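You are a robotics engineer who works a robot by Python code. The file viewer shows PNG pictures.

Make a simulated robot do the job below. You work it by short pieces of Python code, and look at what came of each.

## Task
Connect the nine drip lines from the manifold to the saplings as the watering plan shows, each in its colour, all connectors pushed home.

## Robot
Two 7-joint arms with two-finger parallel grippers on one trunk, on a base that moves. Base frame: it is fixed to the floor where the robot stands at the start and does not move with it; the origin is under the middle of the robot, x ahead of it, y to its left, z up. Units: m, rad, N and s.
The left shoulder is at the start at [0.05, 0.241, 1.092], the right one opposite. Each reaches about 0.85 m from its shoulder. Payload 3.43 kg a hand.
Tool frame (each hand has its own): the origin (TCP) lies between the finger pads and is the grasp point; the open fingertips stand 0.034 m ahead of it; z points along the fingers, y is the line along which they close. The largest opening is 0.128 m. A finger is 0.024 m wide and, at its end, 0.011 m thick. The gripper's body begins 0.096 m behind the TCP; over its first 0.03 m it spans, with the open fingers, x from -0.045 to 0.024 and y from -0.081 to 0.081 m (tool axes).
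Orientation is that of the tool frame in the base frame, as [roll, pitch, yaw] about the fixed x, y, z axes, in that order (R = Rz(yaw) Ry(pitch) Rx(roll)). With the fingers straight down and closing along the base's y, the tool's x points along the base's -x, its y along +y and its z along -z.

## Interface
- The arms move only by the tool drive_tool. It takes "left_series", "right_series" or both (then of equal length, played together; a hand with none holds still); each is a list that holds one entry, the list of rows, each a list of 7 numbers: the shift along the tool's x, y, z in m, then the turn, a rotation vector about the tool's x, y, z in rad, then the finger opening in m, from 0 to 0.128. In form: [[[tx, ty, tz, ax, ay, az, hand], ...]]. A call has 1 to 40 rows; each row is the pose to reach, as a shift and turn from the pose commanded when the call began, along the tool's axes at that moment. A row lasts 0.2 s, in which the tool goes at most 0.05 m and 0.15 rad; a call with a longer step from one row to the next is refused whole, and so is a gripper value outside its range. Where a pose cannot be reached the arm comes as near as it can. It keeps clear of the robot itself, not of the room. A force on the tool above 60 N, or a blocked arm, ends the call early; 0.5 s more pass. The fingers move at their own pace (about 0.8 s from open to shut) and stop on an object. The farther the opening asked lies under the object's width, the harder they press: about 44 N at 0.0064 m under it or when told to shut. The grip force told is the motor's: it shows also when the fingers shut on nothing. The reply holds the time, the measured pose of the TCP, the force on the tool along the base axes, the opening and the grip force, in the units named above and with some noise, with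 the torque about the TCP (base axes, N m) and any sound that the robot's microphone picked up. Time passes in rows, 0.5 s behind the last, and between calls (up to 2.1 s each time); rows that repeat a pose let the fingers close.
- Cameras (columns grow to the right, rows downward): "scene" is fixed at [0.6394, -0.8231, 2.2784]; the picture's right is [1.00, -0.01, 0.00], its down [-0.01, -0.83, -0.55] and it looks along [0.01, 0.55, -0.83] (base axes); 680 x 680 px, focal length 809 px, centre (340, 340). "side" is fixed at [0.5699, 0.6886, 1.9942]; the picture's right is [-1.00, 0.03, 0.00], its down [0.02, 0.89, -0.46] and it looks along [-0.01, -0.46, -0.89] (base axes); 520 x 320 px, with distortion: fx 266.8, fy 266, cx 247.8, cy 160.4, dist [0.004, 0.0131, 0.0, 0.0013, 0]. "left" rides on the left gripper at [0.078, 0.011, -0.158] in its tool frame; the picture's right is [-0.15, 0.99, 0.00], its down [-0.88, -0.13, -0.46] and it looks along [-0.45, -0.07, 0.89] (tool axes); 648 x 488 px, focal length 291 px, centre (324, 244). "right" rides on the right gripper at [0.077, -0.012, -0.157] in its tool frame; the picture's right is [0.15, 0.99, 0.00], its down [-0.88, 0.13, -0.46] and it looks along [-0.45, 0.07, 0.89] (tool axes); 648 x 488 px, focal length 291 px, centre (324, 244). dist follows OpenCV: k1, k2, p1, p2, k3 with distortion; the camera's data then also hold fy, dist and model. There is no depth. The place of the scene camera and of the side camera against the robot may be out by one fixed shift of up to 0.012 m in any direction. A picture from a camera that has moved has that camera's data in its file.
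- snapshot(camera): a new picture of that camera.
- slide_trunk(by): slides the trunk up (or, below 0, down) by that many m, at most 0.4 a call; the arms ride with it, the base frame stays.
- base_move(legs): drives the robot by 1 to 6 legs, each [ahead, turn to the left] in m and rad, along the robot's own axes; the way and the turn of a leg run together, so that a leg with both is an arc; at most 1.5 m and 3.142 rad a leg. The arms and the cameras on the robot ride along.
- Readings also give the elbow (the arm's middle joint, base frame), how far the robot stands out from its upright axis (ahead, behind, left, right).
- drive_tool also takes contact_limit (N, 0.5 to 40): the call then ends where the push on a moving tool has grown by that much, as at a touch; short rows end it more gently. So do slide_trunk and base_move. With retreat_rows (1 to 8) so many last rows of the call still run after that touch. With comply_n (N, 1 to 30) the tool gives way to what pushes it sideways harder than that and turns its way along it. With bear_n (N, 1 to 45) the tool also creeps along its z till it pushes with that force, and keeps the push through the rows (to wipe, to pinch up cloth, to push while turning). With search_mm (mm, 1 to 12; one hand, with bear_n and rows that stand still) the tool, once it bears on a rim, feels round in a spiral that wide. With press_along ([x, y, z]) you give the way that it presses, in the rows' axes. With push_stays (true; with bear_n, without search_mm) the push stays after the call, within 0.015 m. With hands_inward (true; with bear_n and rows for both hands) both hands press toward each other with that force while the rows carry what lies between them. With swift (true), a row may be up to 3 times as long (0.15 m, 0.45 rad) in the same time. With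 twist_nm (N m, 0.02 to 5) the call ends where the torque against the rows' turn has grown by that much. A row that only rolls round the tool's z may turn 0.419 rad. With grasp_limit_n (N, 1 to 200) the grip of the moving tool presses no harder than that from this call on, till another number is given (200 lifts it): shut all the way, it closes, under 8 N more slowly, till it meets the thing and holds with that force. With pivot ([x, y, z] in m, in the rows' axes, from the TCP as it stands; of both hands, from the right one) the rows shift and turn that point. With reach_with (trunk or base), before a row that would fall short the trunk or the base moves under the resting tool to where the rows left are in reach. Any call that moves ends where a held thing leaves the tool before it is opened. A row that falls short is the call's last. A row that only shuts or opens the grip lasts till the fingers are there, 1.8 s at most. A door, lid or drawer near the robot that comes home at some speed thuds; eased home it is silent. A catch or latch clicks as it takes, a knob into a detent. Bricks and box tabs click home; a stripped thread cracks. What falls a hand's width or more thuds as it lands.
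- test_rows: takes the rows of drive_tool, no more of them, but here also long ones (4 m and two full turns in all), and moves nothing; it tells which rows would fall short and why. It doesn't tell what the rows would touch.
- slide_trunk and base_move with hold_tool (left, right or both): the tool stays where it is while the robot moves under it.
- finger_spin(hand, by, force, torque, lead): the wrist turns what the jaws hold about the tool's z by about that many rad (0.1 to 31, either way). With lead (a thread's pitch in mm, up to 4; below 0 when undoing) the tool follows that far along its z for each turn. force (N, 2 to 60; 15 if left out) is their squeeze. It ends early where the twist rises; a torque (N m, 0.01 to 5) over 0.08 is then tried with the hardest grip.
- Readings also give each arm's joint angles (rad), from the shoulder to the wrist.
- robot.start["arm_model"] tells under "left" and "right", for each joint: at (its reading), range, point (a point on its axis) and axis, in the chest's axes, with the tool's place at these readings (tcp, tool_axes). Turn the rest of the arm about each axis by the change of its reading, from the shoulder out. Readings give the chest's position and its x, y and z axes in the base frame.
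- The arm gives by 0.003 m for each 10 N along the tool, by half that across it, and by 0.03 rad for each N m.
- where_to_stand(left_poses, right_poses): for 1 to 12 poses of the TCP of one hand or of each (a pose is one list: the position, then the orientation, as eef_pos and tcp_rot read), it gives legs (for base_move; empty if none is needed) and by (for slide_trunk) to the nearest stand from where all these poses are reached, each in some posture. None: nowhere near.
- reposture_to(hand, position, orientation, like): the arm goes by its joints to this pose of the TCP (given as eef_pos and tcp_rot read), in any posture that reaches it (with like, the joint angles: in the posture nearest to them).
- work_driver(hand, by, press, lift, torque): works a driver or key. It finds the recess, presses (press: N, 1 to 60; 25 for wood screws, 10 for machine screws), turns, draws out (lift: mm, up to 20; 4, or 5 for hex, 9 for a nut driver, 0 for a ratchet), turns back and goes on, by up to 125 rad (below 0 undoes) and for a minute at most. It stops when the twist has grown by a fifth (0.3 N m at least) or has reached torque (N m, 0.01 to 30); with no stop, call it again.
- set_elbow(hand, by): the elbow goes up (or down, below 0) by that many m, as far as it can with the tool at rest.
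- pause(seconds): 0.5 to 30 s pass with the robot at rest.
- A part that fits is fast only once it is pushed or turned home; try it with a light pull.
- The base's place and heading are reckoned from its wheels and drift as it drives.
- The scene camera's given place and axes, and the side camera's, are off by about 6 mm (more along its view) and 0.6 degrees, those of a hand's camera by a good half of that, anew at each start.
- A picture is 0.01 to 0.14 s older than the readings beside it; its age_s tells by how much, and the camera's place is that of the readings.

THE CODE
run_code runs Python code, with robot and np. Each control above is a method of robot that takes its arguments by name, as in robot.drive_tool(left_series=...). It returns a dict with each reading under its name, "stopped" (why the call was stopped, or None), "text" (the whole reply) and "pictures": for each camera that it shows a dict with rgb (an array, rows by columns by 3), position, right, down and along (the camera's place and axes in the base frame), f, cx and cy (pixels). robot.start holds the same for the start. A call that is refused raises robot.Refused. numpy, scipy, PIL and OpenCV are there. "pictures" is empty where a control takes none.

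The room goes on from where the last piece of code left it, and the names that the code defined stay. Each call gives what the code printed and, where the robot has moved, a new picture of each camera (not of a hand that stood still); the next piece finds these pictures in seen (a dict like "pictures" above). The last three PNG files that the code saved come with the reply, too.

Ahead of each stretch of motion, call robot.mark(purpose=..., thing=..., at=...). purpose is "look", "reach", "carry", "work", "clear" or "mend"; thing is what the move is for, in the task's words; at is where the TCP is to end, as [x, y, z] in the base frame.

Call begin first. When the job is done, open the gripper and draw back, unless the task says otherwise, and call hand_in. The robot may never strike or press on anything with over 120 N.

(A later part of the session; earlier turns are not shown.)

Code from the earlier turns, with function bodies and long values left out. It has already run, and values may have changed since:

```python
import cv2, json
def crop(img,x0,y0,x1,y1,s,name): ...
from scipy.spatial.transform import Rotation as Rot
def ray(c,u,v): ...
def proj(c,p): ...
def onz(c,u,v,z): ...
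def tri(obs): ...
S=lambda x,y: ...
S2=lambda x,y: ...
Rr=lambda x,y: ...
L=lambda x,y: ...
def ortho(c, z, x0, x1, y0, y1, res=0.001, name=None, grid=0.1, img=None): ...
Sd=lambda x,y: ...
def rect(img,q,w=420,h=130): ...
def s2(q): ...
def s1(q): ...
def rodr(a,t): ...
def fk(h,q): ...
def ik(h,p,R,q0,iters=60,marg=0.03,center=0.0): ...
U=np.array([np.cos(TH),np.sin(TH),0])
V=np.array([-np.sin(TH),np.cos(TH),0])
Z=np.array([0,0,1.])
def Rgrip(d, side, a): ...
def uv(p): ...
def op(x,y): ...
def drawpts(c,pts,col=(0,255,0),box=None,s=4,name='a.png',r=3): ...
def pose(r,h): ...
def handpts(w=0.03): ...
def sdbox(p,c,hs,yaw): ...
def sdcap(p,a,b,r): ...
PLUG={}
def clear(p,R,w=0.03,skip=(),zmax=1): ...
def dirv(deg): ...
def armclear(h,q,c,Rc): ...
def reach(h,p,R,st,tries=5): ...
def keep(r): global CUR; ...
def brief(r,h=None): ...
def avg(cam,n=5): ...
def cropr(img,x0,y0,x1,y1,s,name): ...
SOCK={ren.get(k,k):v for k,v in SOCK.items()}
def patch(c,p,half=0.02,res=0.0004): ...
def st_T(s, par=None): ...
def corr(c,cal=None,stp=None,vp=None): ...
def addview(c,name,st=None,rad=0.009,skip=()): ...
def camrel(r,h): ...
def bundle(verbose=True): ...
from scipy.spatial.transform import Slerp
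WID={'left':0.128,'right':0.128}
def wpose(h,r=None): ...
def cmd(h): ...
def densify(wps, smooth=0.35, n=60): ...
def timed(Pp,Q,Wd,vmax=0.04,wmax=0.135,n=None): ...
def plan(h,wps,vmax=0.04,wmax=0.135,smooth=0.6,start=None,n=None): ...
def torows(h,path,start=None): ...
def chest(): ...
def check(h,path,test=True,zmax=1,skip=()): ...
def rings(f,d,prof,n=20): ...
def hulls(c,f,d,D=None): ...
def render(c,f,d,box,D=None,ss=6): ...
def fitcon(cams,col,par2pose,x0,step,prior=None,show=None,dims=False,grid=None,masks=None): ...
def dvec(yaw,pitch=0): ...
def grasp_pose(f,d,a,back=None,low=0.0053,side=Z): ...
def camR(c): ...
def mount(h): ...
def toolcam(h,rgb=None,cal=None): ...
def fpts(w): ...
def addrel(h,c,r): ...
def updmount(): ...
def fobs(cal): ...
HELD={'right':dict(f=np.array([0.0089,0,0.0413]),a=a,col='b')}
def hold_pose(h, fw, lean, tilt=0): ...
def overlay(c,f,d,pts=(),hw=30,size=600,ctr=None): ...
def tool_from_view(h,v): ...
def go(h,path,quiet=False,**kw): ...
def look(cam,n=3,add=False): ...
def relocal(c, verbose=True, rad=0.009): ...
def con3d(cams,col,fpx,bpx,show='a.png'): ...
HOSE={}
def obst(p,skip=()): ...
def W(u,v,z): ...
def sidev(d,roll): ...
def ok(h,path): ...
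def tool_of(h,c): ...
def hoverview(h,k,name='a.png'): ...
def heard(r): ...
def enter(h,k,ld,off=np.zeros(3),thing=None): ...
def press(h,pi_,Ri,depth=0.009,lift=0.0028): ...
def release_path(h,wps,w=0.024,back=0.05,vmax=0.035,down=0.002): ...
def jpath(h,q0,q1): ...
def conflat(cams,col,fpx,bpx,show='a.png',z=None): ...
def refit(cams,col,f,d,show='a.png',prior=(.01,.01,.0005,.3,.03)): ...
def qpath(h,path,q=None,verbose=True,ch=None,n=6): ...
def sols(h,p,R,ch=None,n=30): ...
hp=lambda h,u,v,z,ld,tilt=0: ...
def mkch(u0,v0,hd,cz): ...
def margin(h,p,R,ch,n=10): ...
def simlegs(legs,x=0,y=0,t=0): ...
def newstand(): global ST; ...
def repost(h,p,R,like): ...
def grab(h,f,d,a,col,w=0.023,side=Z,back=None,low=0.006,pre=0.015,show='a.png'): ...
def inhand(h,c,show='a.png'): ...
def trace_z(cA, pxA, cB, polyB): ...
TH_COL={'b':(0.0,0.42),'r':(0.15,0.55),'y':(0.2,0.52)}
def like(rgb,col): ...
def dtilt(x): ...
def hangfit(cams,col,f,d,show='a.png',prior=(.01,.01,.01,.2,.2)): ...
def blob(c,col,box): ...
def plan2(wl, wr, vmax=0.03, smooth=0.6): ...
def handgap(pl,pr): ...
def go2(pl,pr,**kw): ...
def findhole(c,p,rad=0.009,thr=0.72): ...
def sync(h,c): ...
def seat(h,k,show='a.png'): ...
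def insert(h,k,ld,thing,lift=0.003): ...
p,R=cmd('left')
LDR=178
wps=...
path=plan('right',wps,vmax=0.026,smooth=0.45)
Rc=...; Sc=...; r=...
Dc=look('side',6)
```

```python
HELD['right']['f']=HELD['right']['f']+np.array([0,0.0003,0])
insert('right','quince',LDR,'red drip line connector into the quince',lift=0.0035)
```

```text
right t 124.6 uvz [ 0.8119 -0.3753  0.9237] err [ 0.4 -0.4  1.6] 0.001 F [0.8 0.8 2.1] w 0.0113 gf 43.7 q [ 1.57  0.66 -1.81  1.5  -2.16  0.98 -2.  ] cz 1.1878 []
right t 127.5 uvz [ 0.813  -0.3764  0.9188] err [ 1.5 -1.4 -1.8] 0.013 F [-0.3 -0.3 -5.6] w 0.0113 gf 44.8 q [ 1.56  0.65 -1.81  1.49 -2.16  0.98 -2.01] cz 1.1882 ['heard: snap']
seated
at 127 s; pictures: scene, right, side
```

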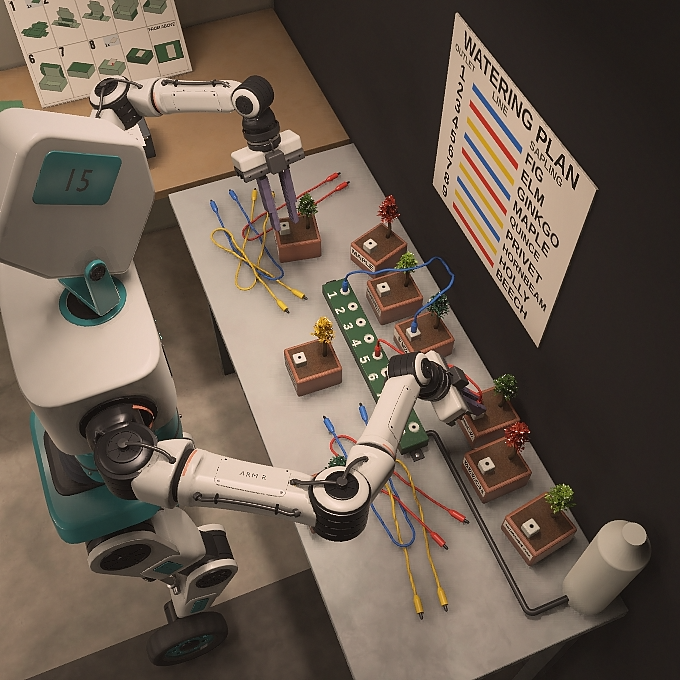

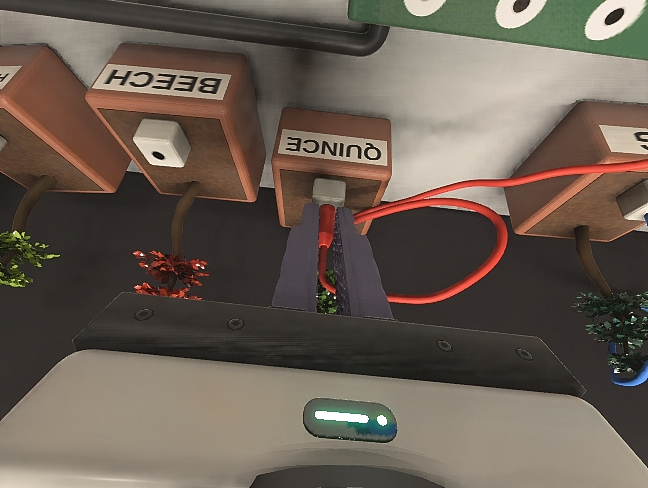

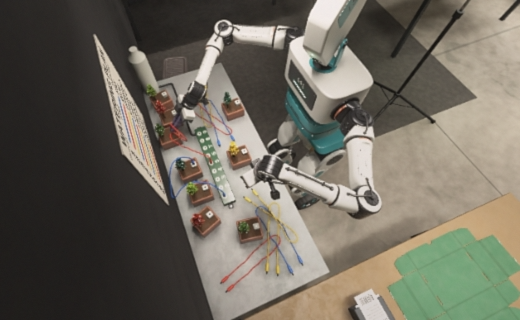

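```python
p,R=cmd('right')
Rw=Rgrip(-Z,dirv(205),np.radians(58));pw=W(0.64,-0.40,1.12)
path=release_path('right',[(p-R[:,2]*0.10,R,0.03),(pw,Rw,0.035)],back=0.04,down=0.003)
robot.mark(purpose='clear',thing='red drip line connector in the quince',at=pw.tolist())
check('right',path[3:],test=False,skip=('plug_quince',))
if ok('right',path): r=go('right',path)
q0=np.array(CUR['right_joint angles']);c,Rc_=chest()
for aa in(50,60):
  HELD['right']=dict(f=np.array([0.005,0,0.043]),a=np.radians(aa))
  for k,lds in[('m6',(225,240,255)),('m7',(215,230,245)),('m8',(170,235,250)),('m9',(150,235,250))]:
    for ld in lds:
        ph,Rh=hold_pose('right',SOCK[k],ld);o=qpath('right',plan('right',[(ph+Z*0.1,Rh,0),(ph,Rh,0)]),verbose=False)
        cl=clear(ph,Rh,0.024,zmax=-0.01);print(aa,k,ld,round(cl[0],3),cl[1],o[-1,:7].round(1),o[:,7].max().round(3))
```

```text
9 rows; least clearance 0.046 cube_quince at row 0; last 0.134 tree_holly
my ik err 0.0000 armclear 0.111 q [ 1.92  1.15 -1.52  2.04 -1.54  1.34 -2.63]
right t 130.8 uvz [ 0.6404 -0.4     1.1216] err [ 0.4 -0.   1.6] 0.008 F [ 0.1 -0.5 -0.4] w 0.0374 gf 0.0 q [ 1.94  1.14 -1.55  2.03 -1.53  1.33 -2.63] cz 1.1876 []
50 m6 225 0.032 tree_ginkgo [ 1.4  0.7 -1.8  1.8 -2.2  0.6 -2.5] 0.0
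50 m6 240 0.038 manifold [ 1.7  0.7 -2.2  1.7 -1.7  0.3 -3. ] 0.084
50 m6 255 0.038 manifold [ 1.8  0.4 -2.5  1.5 -2.8 -0.3 -1.8] 0.092
50 m7 215 0.013 tree_holly [ 1.4  0.8 -1.8  1.9 -2.3  0.7 -2.3] 0.0
50 m7 230 0.012 tree_holly [ 1.4  0.8 -1.8  1.7 -1.9  0.5 -2.9] 0.0
50 m7 245 0.038 manifold [ 1.8  0.6 -2.5  1.6 -2.8 -0.2 -1.8] 0.129
50 m8 170 0.028 tree_ginkgo [ 1.5  0.5 -1.9  1.9 -2.5  1.3 -1.3] 0.0
50 m8 235 0.029 tree_holly [ 1.9  0.7 -2.5  1.7 -1.5  0.2 -3. ] 0.089
50 m8 250 0.038 manifold [ 1.8  0.7 -2.5  1.5 -2.8 -0.4 -2. ] 0.111
50 m9 150 0.038 manifold [ 1.5  0.5 -2.   1.8 -2.4  1.4 -1.1] 0.0
50 m9 235 0.014 tree_holly [ 1.9  0.8 -2.5  1.8 -1.7  0.1 -3. ] 0.12
50 m9 250 0.037 tree_holly [ 1.9  0.8 -2.5  1.8 -1.9  0.1 -3. ] 0.108
60 m6 225 0.019 tree_ginkgo [ 1.5  0.6 -1.8  1.7 -1.9  0.8 -2.7] 0.0
60 m6 240 0.041 tree_ginkgo [ 1.6  0.6 -1.9  1.6 -1.8  0.7 -3. ] 0.1
60 m6 255 0.045 manifold [ 1.9  0.6 -2.1  1.7 -1.7  0.4 -3. ] 0.2
60 m7 215 0.032 tree_holly [ 1.5  0.7 -1.8  1.7 -2.   0.9 -2.5] 0.0
60 m7 230 0.032 tree_holly [ 1.5  0.7 -1.9  1.7 -1.7  0.7 -3. ] 0.0
60 m7 245 0.045 manifold [ 1.8  0.7 -2.2  1.7 -1.8  0.5 -3. ] 0.134
60 m8 170 0.034 tree_ginkgo [ 1.5  0.5 -1.9  1.8 -2.2  1.3 -1.5] 0.0
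60 m8 235 0.036 tree_holly [ 2.   0.7 -2.5  1.7 -1.5  0.4 -3. ] 0.089
60 m8 250 0.045 manifold [ 1.8  0.6 -2.5  1.5 -2.8 -0.3 -2. ] 0.427
60 m9 150 0.045 manifold [ 1.5  0.5 -1.9  1.7 -2.2  1.4 -1.2] 0.0
60 m9 235 0.037 tree_holly [ 1.9  0.9 -2.3  1.8 -1.7  0.5 -3. ] 0.121
60 m9 250 0.044 tree_holly [ 1.8  0.7 -2.5  1.5 -2.8 -0.3 -2.1] 0.253
at 131 s; pictures: scene, right, side
```

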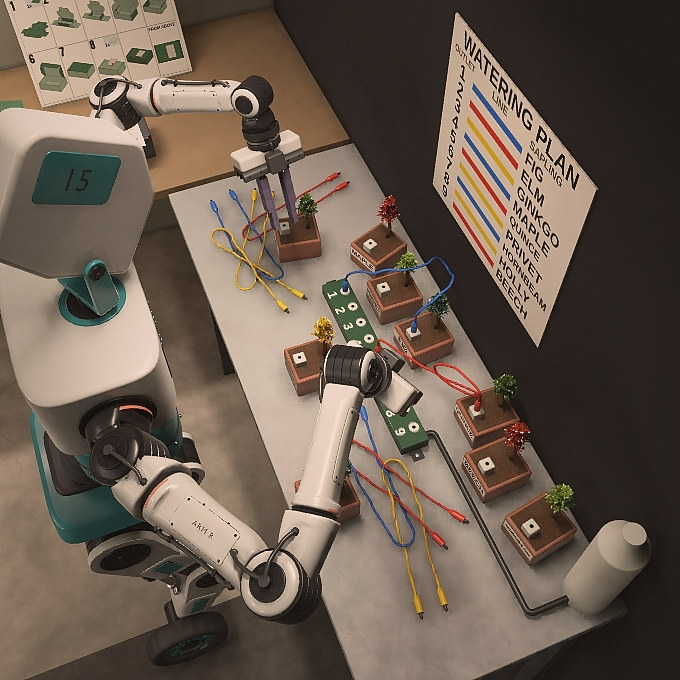

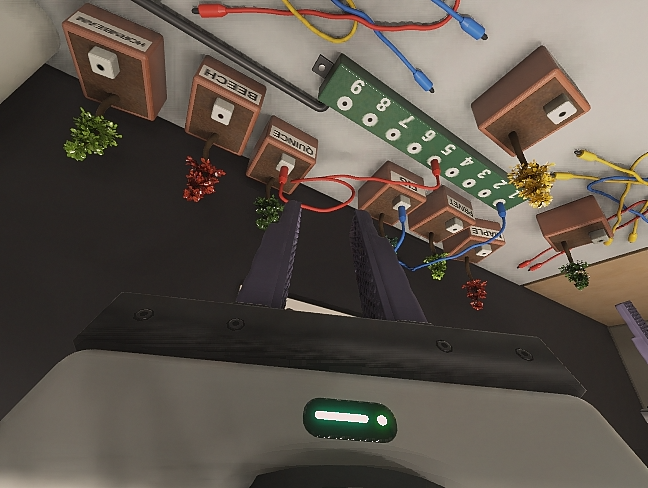

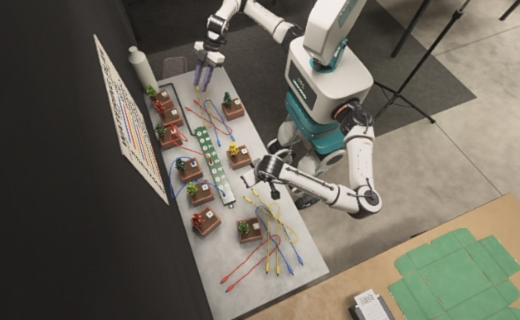

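```python
Sc=corr(look('scene',6));Lc=relocal(look('left',3,add=True));Rc=relocal(look('right',3,add=True))
crop(Sc['rgb'],195,175,325,325,8,'a.png');crop(Lc['rgb'],200,0,360,130,6,'b.png')
TH_COL['r']=(0.2,0.55)
fy2,dy2=conflat([Lc,Sc],'y',(300,114),(293,90),show=None);fy1,dy1=conflat([Lc,Sc],'y',(338,98),(326,73),show='c.png')
```

```text
left 5 {'m2': (0.5, -0.2), 'm3': (0.4, -0.2), 'm4': (0.3, -0.1), 'maple': (1.3, -0.3), 'privet': (0.8, -0.3)}
relocal left 5 [-0.2 -0.6 -0.6 -1.   0.6  0.4] res 0.14
right 13 {'m2': (-0.8, -0.4), 'm3': (-0.9, -0.3), 'm4': (-0.9, -0.3), 'm6': (-0.9, -0.2), 'm7': (-0.9, -0.2), 'm8': (-0.9, -0.1), 'm9': (-0.9, 0.1), 'elm': (-0.6, -0.7), 'ginkgo': (-1.6, -0.5), 'maple': (-0.5, -0.6), 'privet': (-0.8, -0.4), 'beech': (-0.5, 0.2), 'hornbeam': (-0.1, 0.6)}
relocal right 13 [-1.1  0.2  1.1  0.5  1.3 -1.2] res 0.17
f [0.5789 0.0397 0.8067] yaw,pitch [-74.5  -0.2] err 0.024
f [0.6276 0.059  0.8067] yaw,pitch [-58.2  -0.1] err 0.025
at 131 s; pictures: a.png, b.png, c.png
```

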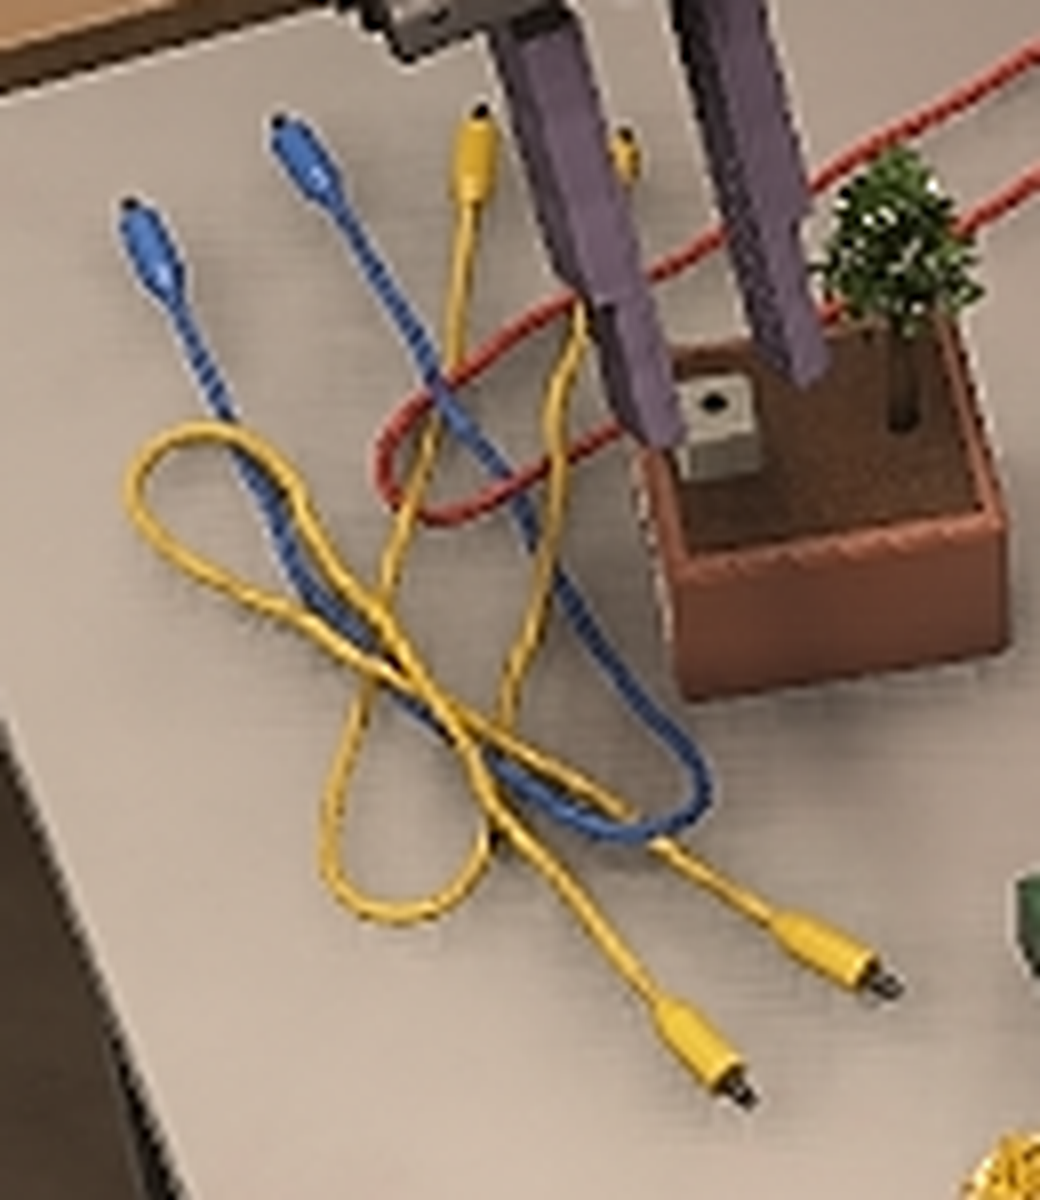

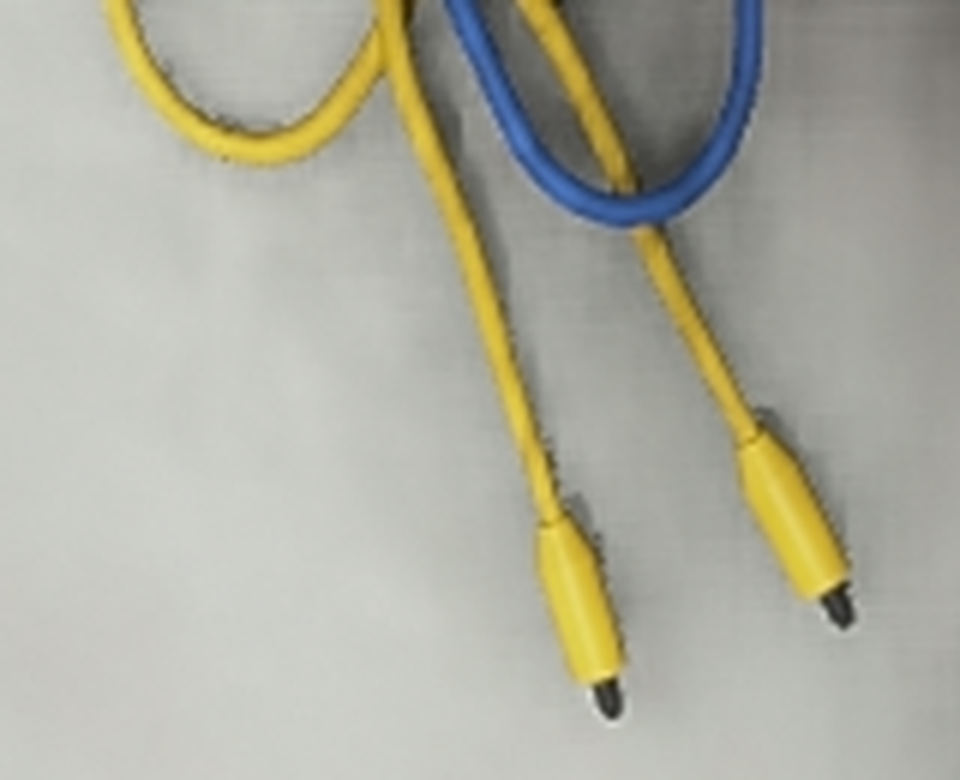

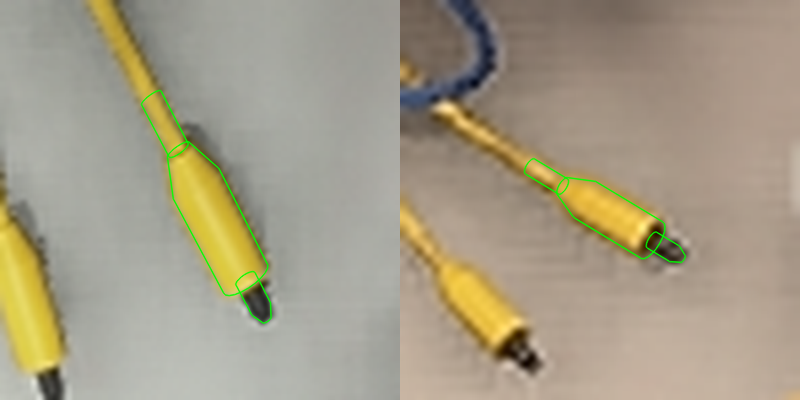

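```python
def skel(c,col,box,thr=0.6):
    x0,y0,x1,y1=box;L_=like(c['rgb'],col);m=np.zeros(L_.shape,bool);m[y0:y1,x0:x1]=L_[y0:y1,x0:x1]>thr
    return cv2.distanceTransform((~m).astype(np.uint8),cv2.DIST_L2,5)-cv2.distanceTransform(m.astype(np.uint8),cv2.DIST_L2,5)
def lift3d(cA,pxs,others,col,zr=(0.80,1.25)):
    Ds=[skel(c,col,(0,0,c['rgb'].shape[1],c['rgb'].shape[0])) for c in others];out=[]
    for px in pxs:
        zs=np.arange(*zr,0.001);Pz=np.array([onz(cA,*px,z) for z in zs]);e=np.zeros(len(zs))
        for c,D in zip(others,Ds):
            q=proj(c,Pz).astype(np.float32);e+=np.minimum(cv2.remap(D,q[None,:,0],q[None,:,1],cv2.INTER_LINEAR,borderMode=cv2.BORDER_CONSTANT,borderValue=8)[0],8)
        out.append(Pz[e.argmin()])
    return out
bl=lift3d(Sc,[(348,274),(360,271),(373,273),(385,270),(400,268),(427,264),(437,258),(453,279),(440,295),(420,310)],[Lc,Rc],'b',(0.87,1.1))
print(np.array([uv(p) for p in bl]).round(3).tolist(),uv(SOCK['privet']))
a=np.radians(55);pg,Rg=grasp_pose(fy2,dy2,a);HELD['left']=dict(f=Rg.T@(fy2-pg),a=a,col='y');print(clear(pg,Rg,0.026,zmax=-0.03))
sync('left',Lc);p0,R0=cmd('left')
def rollvia(R0,R1,sgn):
    # half-way orientation, rolling about the tool's z in the given sense
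    z=R0[:,2]+R1[:,2];z/=np.linalg.norm(z);A=[]
    for R in(R0,R1):
        ax=np.cross(R[:,2],z);s=np.linalg.norm(ax);A.append(Rot.from_rotvec(ax/(s+1e-12)*np.arcsin(min(1,s))).as_matrix()@R)
    t=Rot.from_matrix(A[0].T@A[1]).as_rotvec()[2]
    if t*sgn<0:t+=sgn*2*np.pi
    return A[0]@Rot.from_euler('z',t/2).as_matrix(),t
for sg in(1,-1):
    Rm,t=rollvia(R0,Rg,sg);print('roll',t)
    app=plan('left',[(W(0.56,0.08,1.0),Rm,0.03),(pg+Z*0.05,Rg,0.028)]);o=qpath('left',app,n=3);check('left',app,test=False)
```

```text
[[0.72, 0.018, 0.893], [0.74, -0.001, 0.916], [0.76, -0.023, 0.926], [0.783, -0.033, 0.936], [0.812, -0.044, 0.942], [0.875, -0.046, 0.93], [0.91, -0.027, 0.912], [0.89, -0.13, 0.97], [0.883, -0.104, 0.887], [0.803, -0.162, 0.948]] [ 0.7815 -0.0326  0.8805]
(np.float64(0.00788554385850385), 'pot_elm')
roll 3.0623909082573366
[[ 0.    1.71  1.07 -1.4   1.8   1.91 -1.55 -0.68  0.    0.22]
 [12.    1.26  1.38 -1.25  2.03  1.97 -1.1  -2.48  0.    0.21]
 [24.    1.51  1.32 -2.07  1.81 -0.5   0.65 -1.67  0.    0.12]] maxerr 0.133 minclear 0.121
25 rows; least clearance 0.039 cube_elm at row 24; last 0.039 cube_elm
my ik err 0.1326 armclear 0.121 q [ 1.51  1.32 -2.07  1.81 -0.5   0.65 -1.67]
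roll -3.2207943989222496
[[ 0.    1.71  1.06 -1.41  1.78  1.93 -1.56 -0.58  0.    0.22]
 [12.    1.41  1.37 -1.4   2.01  2.01 -1.12  0.76  0.    0.19]
 [25.    0.82  1.34 -1.27  1.81  2.35 -0.75  1.68  0.    0.12]] maxerr 0.0 minclear 0.121
26 rows; least clearance 0.039 cube_elm at row 25; last 0.039 cube_elm
my ik err 0.0000 armclear 0.121 q [ 0.82  1.34 -1.27  1.81  2.35 -0.75  1.68]
at 131 s; pictures: none, as the robot has not moved
```

```python
a=np.radians(53);pg,Rg=grasp_pose(fy2,dy2,a);HELD['left']=dict(f=Rg.T@(fy2-pg),a=a,col='y');print(clear(pg,Rg,0.026,zmax=-0.03))
Rm,t=rollvia(R0,Rg,-1)
app=plan('left',[(W(0.56,0.07,0.99),Rm,0.03),(pg+Z*0.05,Rg,0.028)]);o=qpath('left',app+[(pg,Rg,0)],n=2)
wps=[(pg+Z*0.03,Rg,0),hp('left',0.555,0.11,0.95,270,75),hp('left',0.52,0.26,1.08,240,40),hp('left',0.50,0.46,1.16,205,5)]
w2=[hp('left',0.52,0.33,1.33,160,-10),hp('left',0.52,0.08,1.42,115,-20)]
WID['left']=0;path=plan('left',wps+w2,start=(pg,Rg));WID['left']=0.03
o2=qpath('left',path,q=o[-1,:7],n=7)
if o2[:,7].max()<0.003 and ok('left',app):
    robot.mark(purpose='reach',thing='yellow drip line, first connector',at=pg.tolist())
    r=go('left',app);Lc1=relocal(look('left',3,add=True));sync('left',Lc1)
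    fy2,dy2=refit([Lc1,Lc,Sc],'y',fy2,dy2,show='b.png')
    r=grab('left',fy2,dy2,a,'y',w=0.024)
```

```text
(np.float64(0.0101749568493201), 'cube_elm')
[[ 0.    1.71  1.06 -1.41  1.79  1.93 -1.56 -0.57  0.    0.22]
 [26.    0.74  1.26 -1.27  1.73  2.31 -0.71  1.63  0.    0.1 ]] maxerr 0.0 minclear 0.099
[[ 0.    0.76  1.29 -1.24  1.76  2.27 -0.75  1.69  0.    0.11]
 [ 4.    1.11  1.36 -1.06  1.78  2.08 -1.42  1.9   0.    0.21]
 [ 9.    1.88  1.34 -1.43  1.75  1.85 -1.98  1.58  0.    0.24]
 [14.    2.94  1.59 -2.22  1.78  1.45 -1.98  0.72  0.01  0.3 ]
 [19.    2.72  1.6  -1.63  1.65  1.59 -1.97  0.1   0.    0.31]
 [24.    2.43  1.35 -1.21  1.45  2.03 -1.93 -0.12  0.    0.27]
 [29.    2.26  1.07 -1.04  1.37  2.34 -1.77 -0.22  0.    0.21]] maxerr 0.015 minclear 0.111
at 131 s; pictures: none, as the robot has not moved
```

```python
def at(h,u,v,z,R): return (W(u,v,z)-R@HELD[h]['f'],R,0)
def liftwps(pg,Rg):
    R3=hold_pose('left',W(0,0,0),195,np.radians(-8))[1];Rm2,_=rollvia(Rg,R3,1)
    Rq=Slerp([0,1],Rot.from_matrix([Rg,Rm2]))(0.35).as_matrix()
    return [(pg+Z*0.03,Rg,0),at('left',0.555,0.11,0.95,Rq),at('left',0.53,0.26,1.08,Rm2),at('left',0.51,0.46,1.16,R3)]
WID['left']=0;path=plan('left',liftwps(pg,Rg)+w2,start=(pg,Rg));WID['left']=0.03
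o2=qpath('left',path,q=o[-1,:7],n=7);check('left',path[1:],test=False)
if o2[:,7].max()<0.003 and ok('left',app):
    robot.mark(purpose='reach',thing='yellow drip line, first connector',at=pg.tolist())
    r=go('left',app);Lc1=relocal(look('left',3,add=True));sync('left',Lc1)
    fy2,dy2=refit([Lc1,Lc,Sc],'y',fy2,dy2,show='b.png')
    r=grab('left',fy2,dy2,a,'y',w=0.024)
```

```text
[[ 0.    0.75  1.29 -1.23  1.78  2.28 -0.73  1.68  0.    0.11]
 [ 4.    0.93  1.67 -1.06  2.06  2.16 -0.92  1.67  0.    0.22]
 [ 9.    1.23  1.99 -0.98  2.03  2.14 -1.17  1.12  0.    0.24]
 [14.    1.33  2.02 -0.88  1.93  1.87 -1.34  0.58  0.    0.3 ]
 [19.    1.39  1.94 -0.65  1.75  1.86 -1.49 -0.03  0.    0.31]
 [24.    0.42  1.94  0.45  1.45  2.37 -1.65 -0.33  0.    0.27]
 [29.   -0.17  2.07  1.04  1.38  2.73 -1.57 -0.5   0.    0.21]] maxerr 0.0 minclear 0.114
29 rows; least clearance 0.050 tree_elm at row 0; last 0.375 wall
my ik err 0.1135 armclear 0.137 q [ 1.84  0.83 -0.28  1.54 -1.11  1.98 -2.97]
left hand would fall short: row 25, 26 (row 25: joint 7 at its end (1 is at the shoulder); short by 0.002 m and 0.977 rad; another posture of the arm reaches the last pose; with reach_with the robot looks for a place from which the rows are in reach)
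at 131 s; pictures: scene, side
```

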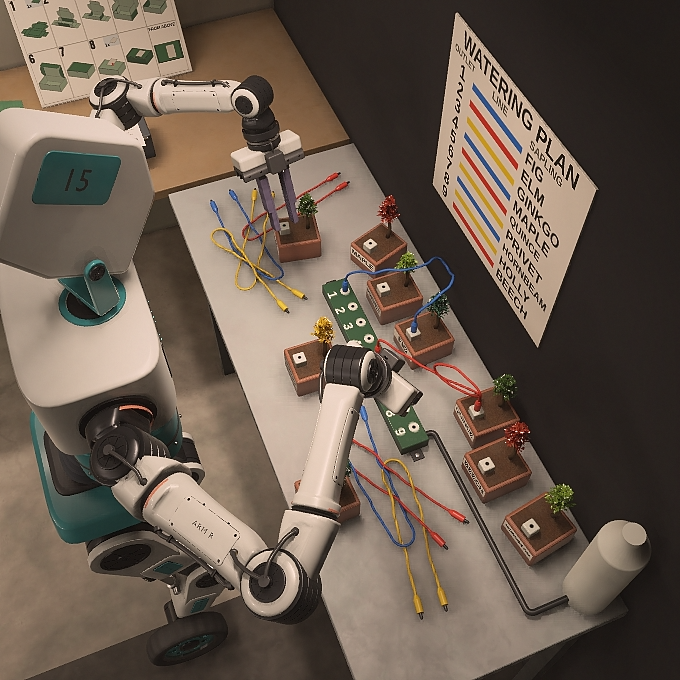

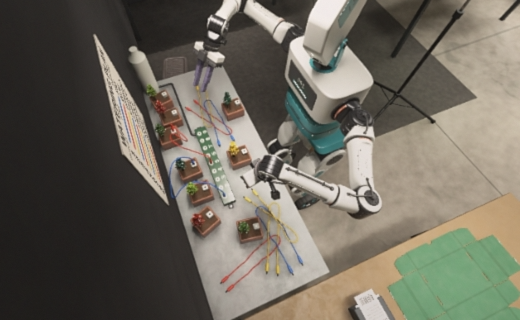

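```python
def torows(h,path,start=None):
    p0,R0=start or cmd(h);out=[];prev=np.zeros(3)
    for p,R,w in path:
        rv=Rot.from_matrix(R0.T@R).as_rotvec();n=np.linalg.norm(rv)
        if n>1.5:
            alt=rv*(n-2*np.pi)/n
            if np.linalg.norm(alt-prev)<np.linalg.norm(rv-prev):rv=alt
        prev=rv;out.append([*map(float,R0.T@(p-p0)),*map(float,rv),float(np.clip(w,0,0.128))])
    return out
def liftwps(pg,Rg):
    R3=hold_pose('left',W(0,0,0),200,np.radians(-5))[1];Rm2,_=rollvia(Rg,R3,1)
    Rq=Slerp([0,1],Rot.from_matrix([Rg,Rm2]))(0.35).as_matrix()
    return [(pg+Z*0.03,Rg,0),at('left',0.575,0.10,0.95,Rq),at('left',0.58,0.25,1.09,Rm2),at('left',0.575,0.46,1.17,R3)]
w2=[hp('left',0.58,0.33,1.33,165,-10),hp('left',0.54,0.08,1.42,115,-20)]
WID['left']=0;path=plan('left',liftwps(pg,Rg)+w2,start=(pg,Rg));WID['left']=0.03
o2=qpath('left',path,q=o[-1,:7],n=7)
if o2[:,7].max()<0.003 and ok('left',app):
    robot.mark(purpose='reach',thing='yellow drip line, first connector',at=pg.tolist())
    r=go('left',app);Lc1=relocal(look('left',3,add=True));sync('left',Lc1)
    fy2,dy2=refit([Lc1,Lc,Sc],'y',fy2,dy2,show='b.png')
    r=grab('left',fy2,dy2,a,'y',w=0.024)
```

```text
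[[ 0.    0.75  1.29 -1.23  1.77  2.28 -0.73  1.68  0.    0.11]
 [ 4.    0.98  1.57 -1.04  2.01  2.07 -0.99  1.78  0.    0.22]
 [ 9.    1.19  1.74 -0.81  1.91  1.96 -1.32  1.31  0.    0.25]
 [14.    1.19  1.73 -0.63  1.78  1.65 -1.52  0.72  0.    0.31]
 [19.    1.22  1.52 -0.24  1.63  1.51 -1.78  0.1   0.    0.33]
 [24.    2.11  1.22 -0.86  1.4   1.89 -1.93 -0.09  0.    0.27]
 [29.    2.14  1.   -0.89  1.32  2.24 -1.82 -0.21  0.    0.23]] maxerr 0.0 minclear 0.113
left t 136.6 uvz [0.5692 0.0747 0.8815] err [ 0.3 -0.9 -0.1] 0.005 F [ 0.1 -0.9 -0.5] w 0.0286 gf 0.0 q [ 1.26  1.35 -1.75  1.84  2.44 -0.68  1.66] cz 1.1837 []
left 6 {'m2': (0.4, -0.5), 'm3': (0.4, -0.5), 'm4': (0.4, -0.6), 'm6': (0.5, -0.7), 'm7': (0.6, -0.6), 'ginkgo': (1.3, -0.7)}
relocal left 6 [ 0.8  0.1 -0.5  0.1  0.6  1.1] res 0.14
f [0.579  0.0395 0.8069] yaw,pitch [-74.1   0.2] err 0.022
left t 139.1 uvz [0.5692 0.0734 0.8324] err [ 0.5 -2.1  1.5] 0.004 F [-0.5  0.4 -0.6] w 0.0115 gf 44.1 q [ 1.13  1.27 -1.73  1.74  2.53 -0.62  1.49] cz 1.1837 []
in hand [ 1.3862 -0.0381 43.6953] 53.1
at 139 s; pictures: scene, right, left, side, b.png, a.png
```

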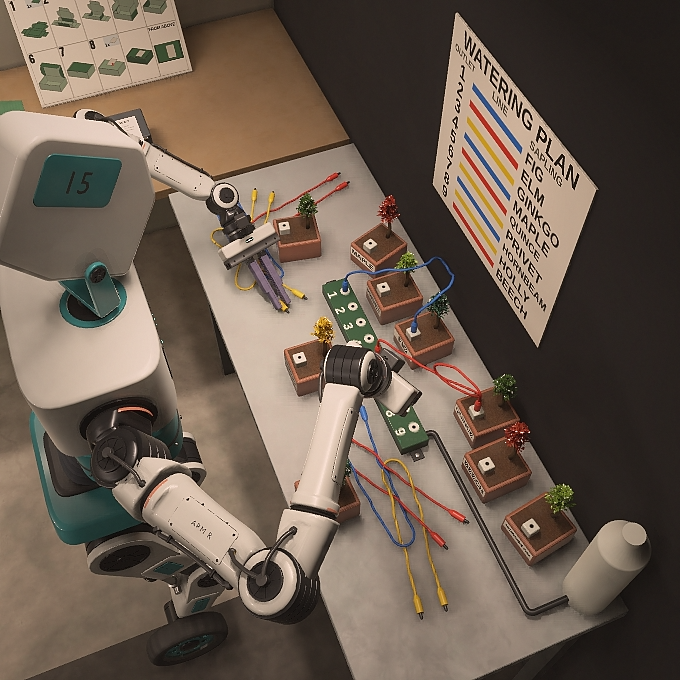

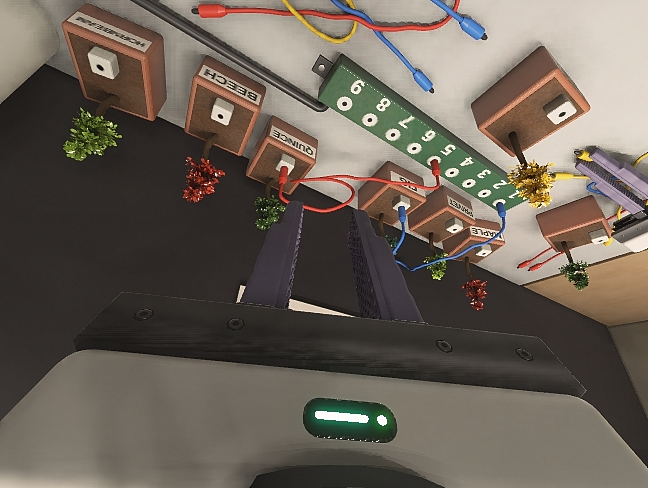

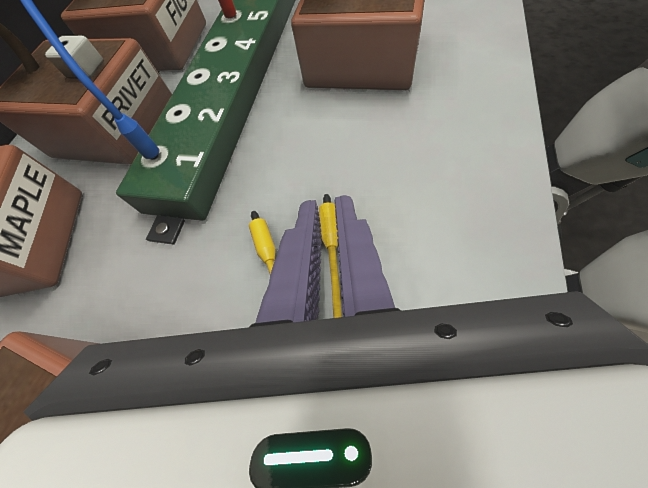

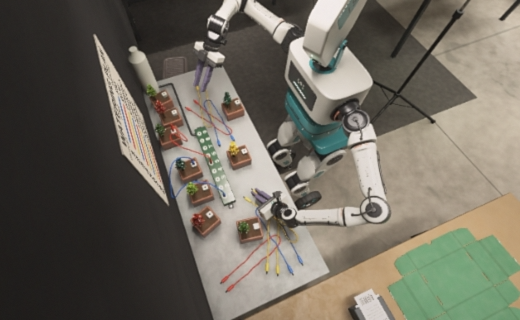

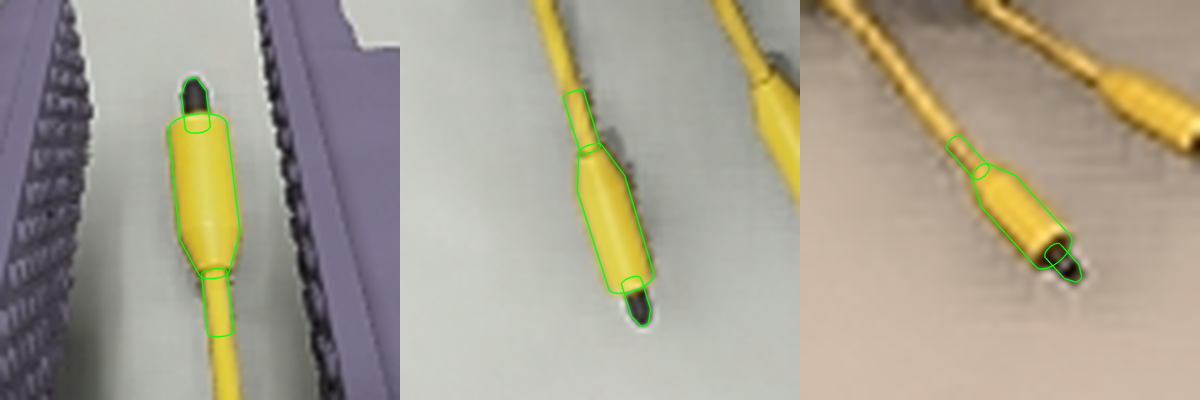

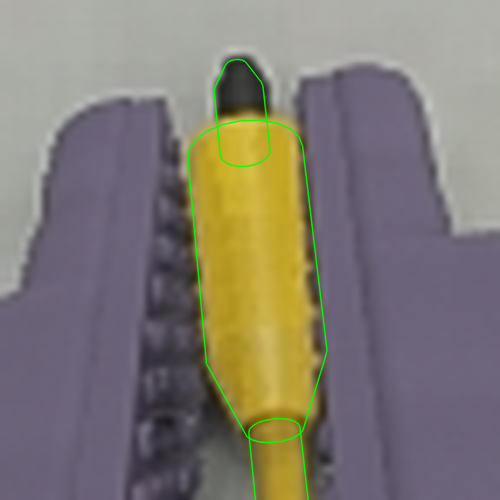

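```python
def dtool(h): a_=HELD[h]['a'];return np.array([np.cos(a_),0,np.sin(a_)])
HELD['left']['f']=HELD['left']['f']+dtool('left')*0.0007
p0,R0=cmd('left')
path=plan('left',liftwps(p0,R0),vmax=0.03)
robot.mark(purpose='carry',thing='yellow drip line to the privet',at=hold_pose('left',SOCK['privet'],180)[0].tolist())
if ok('left',path):
    r=go('left',path);Sc=corr(look('scene',1));crop(Sc['rgb'],160,60,360,340,4,'a.png')
```

```text
left t 144.0 uvz [0.5493 0.452  1.2044] err [0.9 1.6 0.3] 0.01 F [-0.4 -0.2 -0.3] w 0.0115 gf 44.4 q [ 1.86  1.7  -1.16  1.73  1.4  -1.57  0.29] cz 1.1864 []
at 145 s; pictures: scene, left, side, a.png
```

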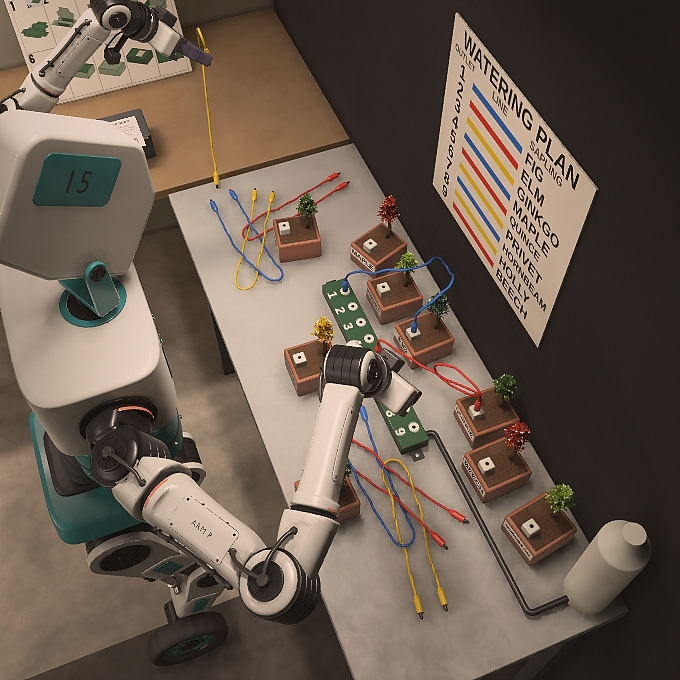

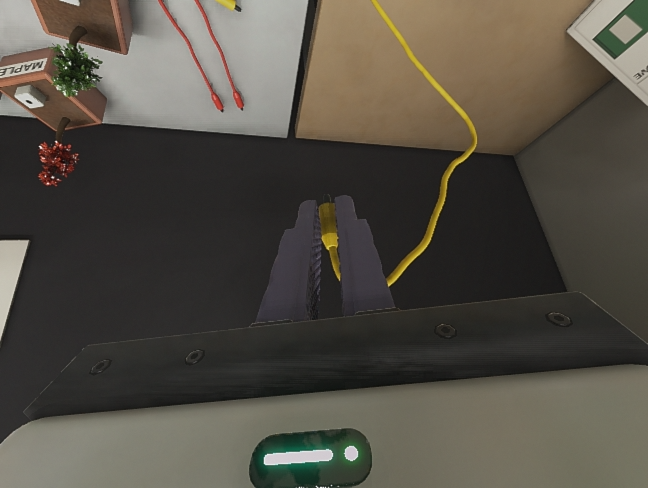

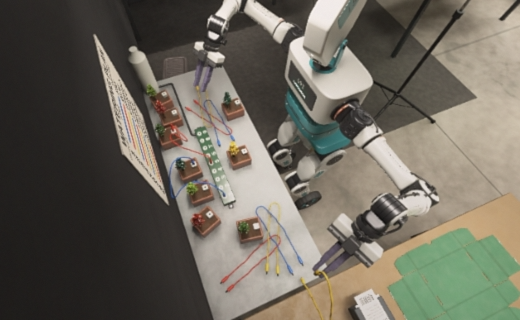

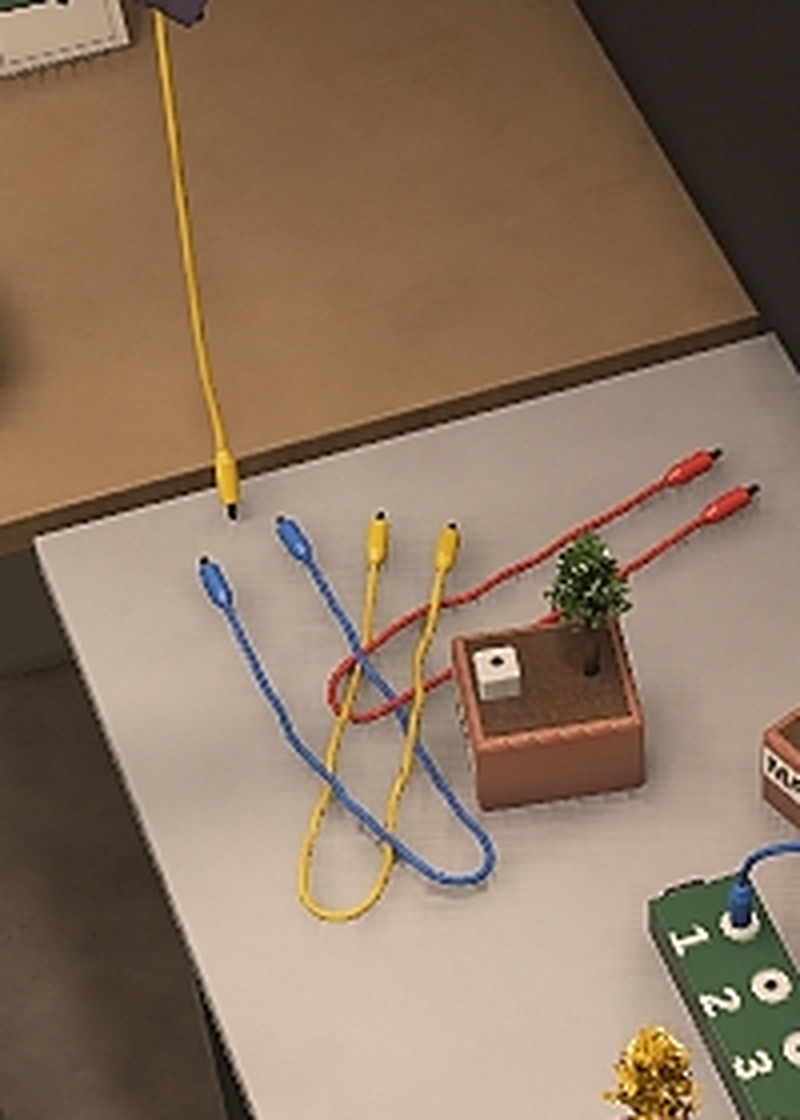

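```python
def timed(Pp,Q,Wd,vmax=0.04,wmax=0.135,n=None):
    c=np.maximum(np.linalg.norm(np.diff(Pp,axis=0),axis=1)/vmax,(Q[1:]*Q[:-1].inv()).magnitude()/wmax)+1e-9
    s=np.r_[0,np.cumsum(c)]
    if EASE:
        N=int(np.ceil(s[-1]+EASE));t=np.arange(N)+0.5;sp=np.minimum(1,np.minimum(t,N-t)/EASE)
    else:
        N=n or max(2,int(np.ceil(s[-1]+1.4)));sp=np.ones(N)
        if N>=4: sp[0]=0.45;sp[-1]=0.35;sp[-2]=0.8
    g=np.minimum(np.cumsum(sp)/sp.sum()*s[-1],s[-1])
    P2=np.stack([np.interp(g,s,Pp[:,i]) for i in range(3)],1)
    return [(P2[i],R,w) for i,(R,w) in enumerate(zip(Slerp(s,Q)(g).as_matrix(),np.interp(g,s,Wd)))]
EASE=0
def gentle(h,wps,vmax=0.032,ease=6,smooth=1.2):
    global EASE
    EASE=ease
    try: return plan(h,wps,vmax=vmax,smooth=smooth)
    finally: EASE=0
path=gentle('left',[hp('left',0.555,0.38,1.36,175,-12),hp('left',0.50,0.0,1.42,110,-20)])
qpath('left',path,n=3)
if ok('left',path):
    r=go('left',path)
```

```text
[[ 0.    1.84  1.7  -1.14  1.73  1.41 -1.57  0.29  0.    0.33]
 [11.    2.34  1.29 -1.04  1.43  1.84 -1.95  0.    0.    0.28]
 [22.    2.14  0.95 -0.87  1.52  2.32 -1.69 -0.06  0.    0.18]] maxerr 0.0 minclear 0.178
left t 153.2 uvz [0.4867 0.0325 1.4463] err [-1.  -1.4  0.6] 0.008 F [-0.3 -0.1 -0.5] w 0.0115 gf 44.0 q [ 2.06  0.9  -0.74  1.52  2.26 -1.74 -0.02] cz 1.1875 []
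at 154 s; pictures: scene, left, side
```

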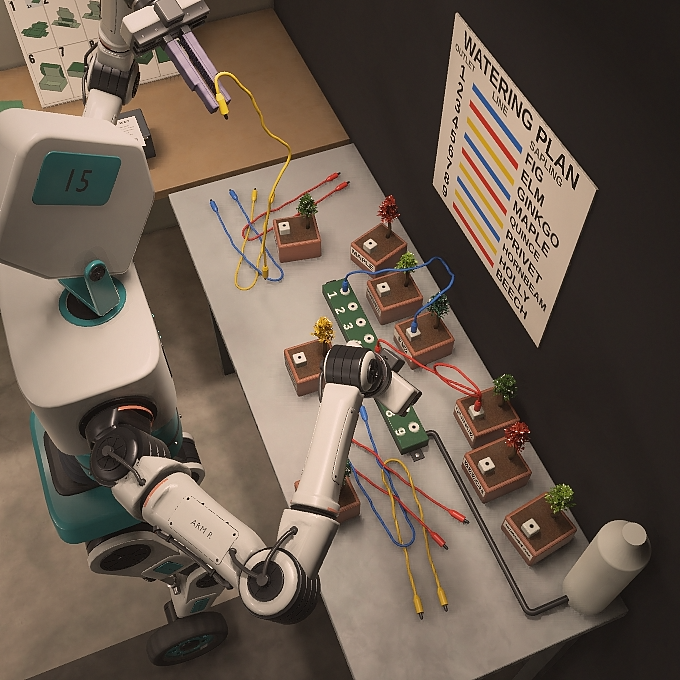

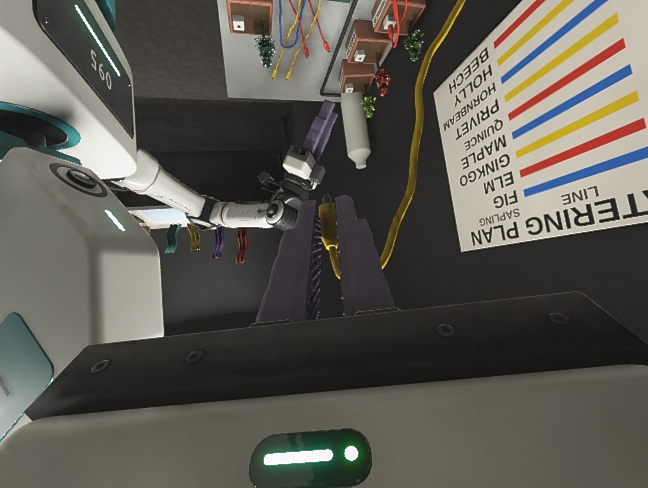

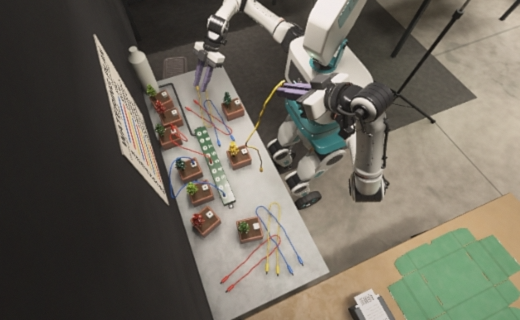

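```python
Sc=corr(look('scene',1));Rc=relocal(look('right',1));crop(Rc['rgb'],560,80,648,220,5,'b.png');crop(Sc['rgb'],240,240,300,300,8,'c.png')
def hang_init(cams,col,pxs):
    p,e=tri([(c,*px) for c,px in zip(cams,pxs)]);print(uv(p),e);return p
Dc=look('side',2);p=hang_init([Sc,Dc],'y',[(265,275),(261.5+2.3,170+2.4)]);print(proj(Rc,p))
```

```text
relocal right 13 [-1.   0.1  1.1  0.5  1.5 -0.9] res 0.15
[0.5362 0.0254 0.9667] [array([-1.1, -0. ]), array([-0.5,  0.1])]
[663.536  213.6165]
at 158 s; pictures: b.png, c.png
```

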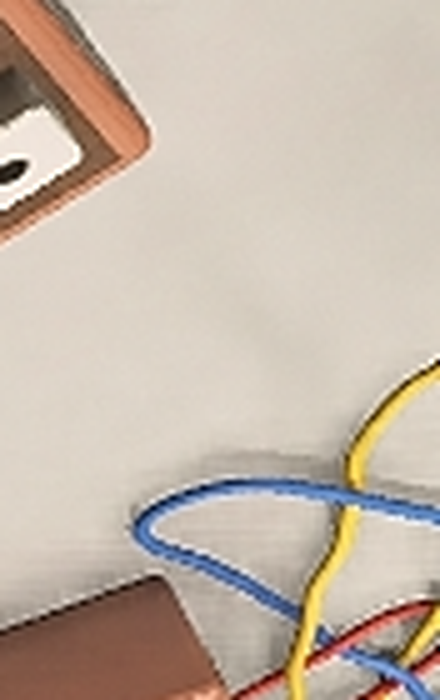

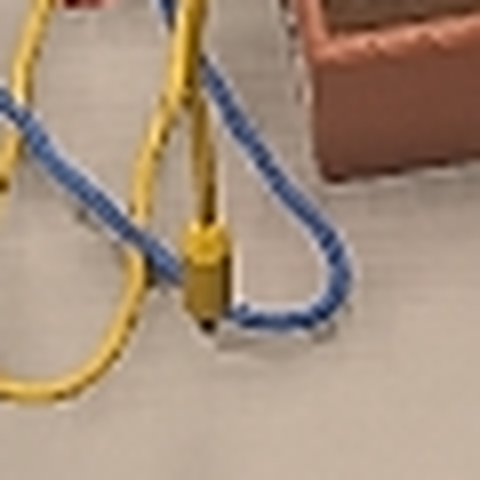

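```python
def hang_approach(h,f2,a2,LD,via,dist=0.04):
    pg2,Rg2=grasp_pose(f2,-Z,a2,low=0.009,side=dirv(LD));up2=Rg2@np.array([np.sin(a2),0,-np.cos(a2)])
    Rm=Slerp([0,1],Rot.from_matrix([cmd(h)[1],Rg2]))(0.75).as_matrix()
    path=plan(h,[(pg2+up2*0.07+via,Rm,0.04),(pg2+up2*dist+Z*0.006,Rg2,0.04)],vmax=0.035)
    check(h,path,test=False)
    robot.mark(purpose='reach',thing=THING+', second connector',at=pg2.tolist())
    if ok(h,path): go(h,path);return True
THING='yellow drip line';sync('right',Rc)
a2=np.radians(53);LD=240;f2=p-Z*0.008
hang_approach('right',f2,a2,LD,-V*0.05+U*0.02+Z*0.09)
```

```text
14 rows; least clearance 0.065 tree_ginkgo at row 8; last 0.083 tree_ginkgo
my ik err 0.0000 armclear 0.069 q [ 1.76  0.19 -1.71  2.08 -2.02  1.   -2.09]
right t 162.5 uvz [ 0.5071 -0.0277  0.9996] err [ 1.4 -0.3 -2.5] 0.008 F [ 1.4 -1.2  0.2] w 0.0395 gf 0.0 q [ 1.76  0.18 -1.72  2.08 -2.02  1.   -2.09] cz 1.1875 []
at 163 s; pictures: scene, right, side
```

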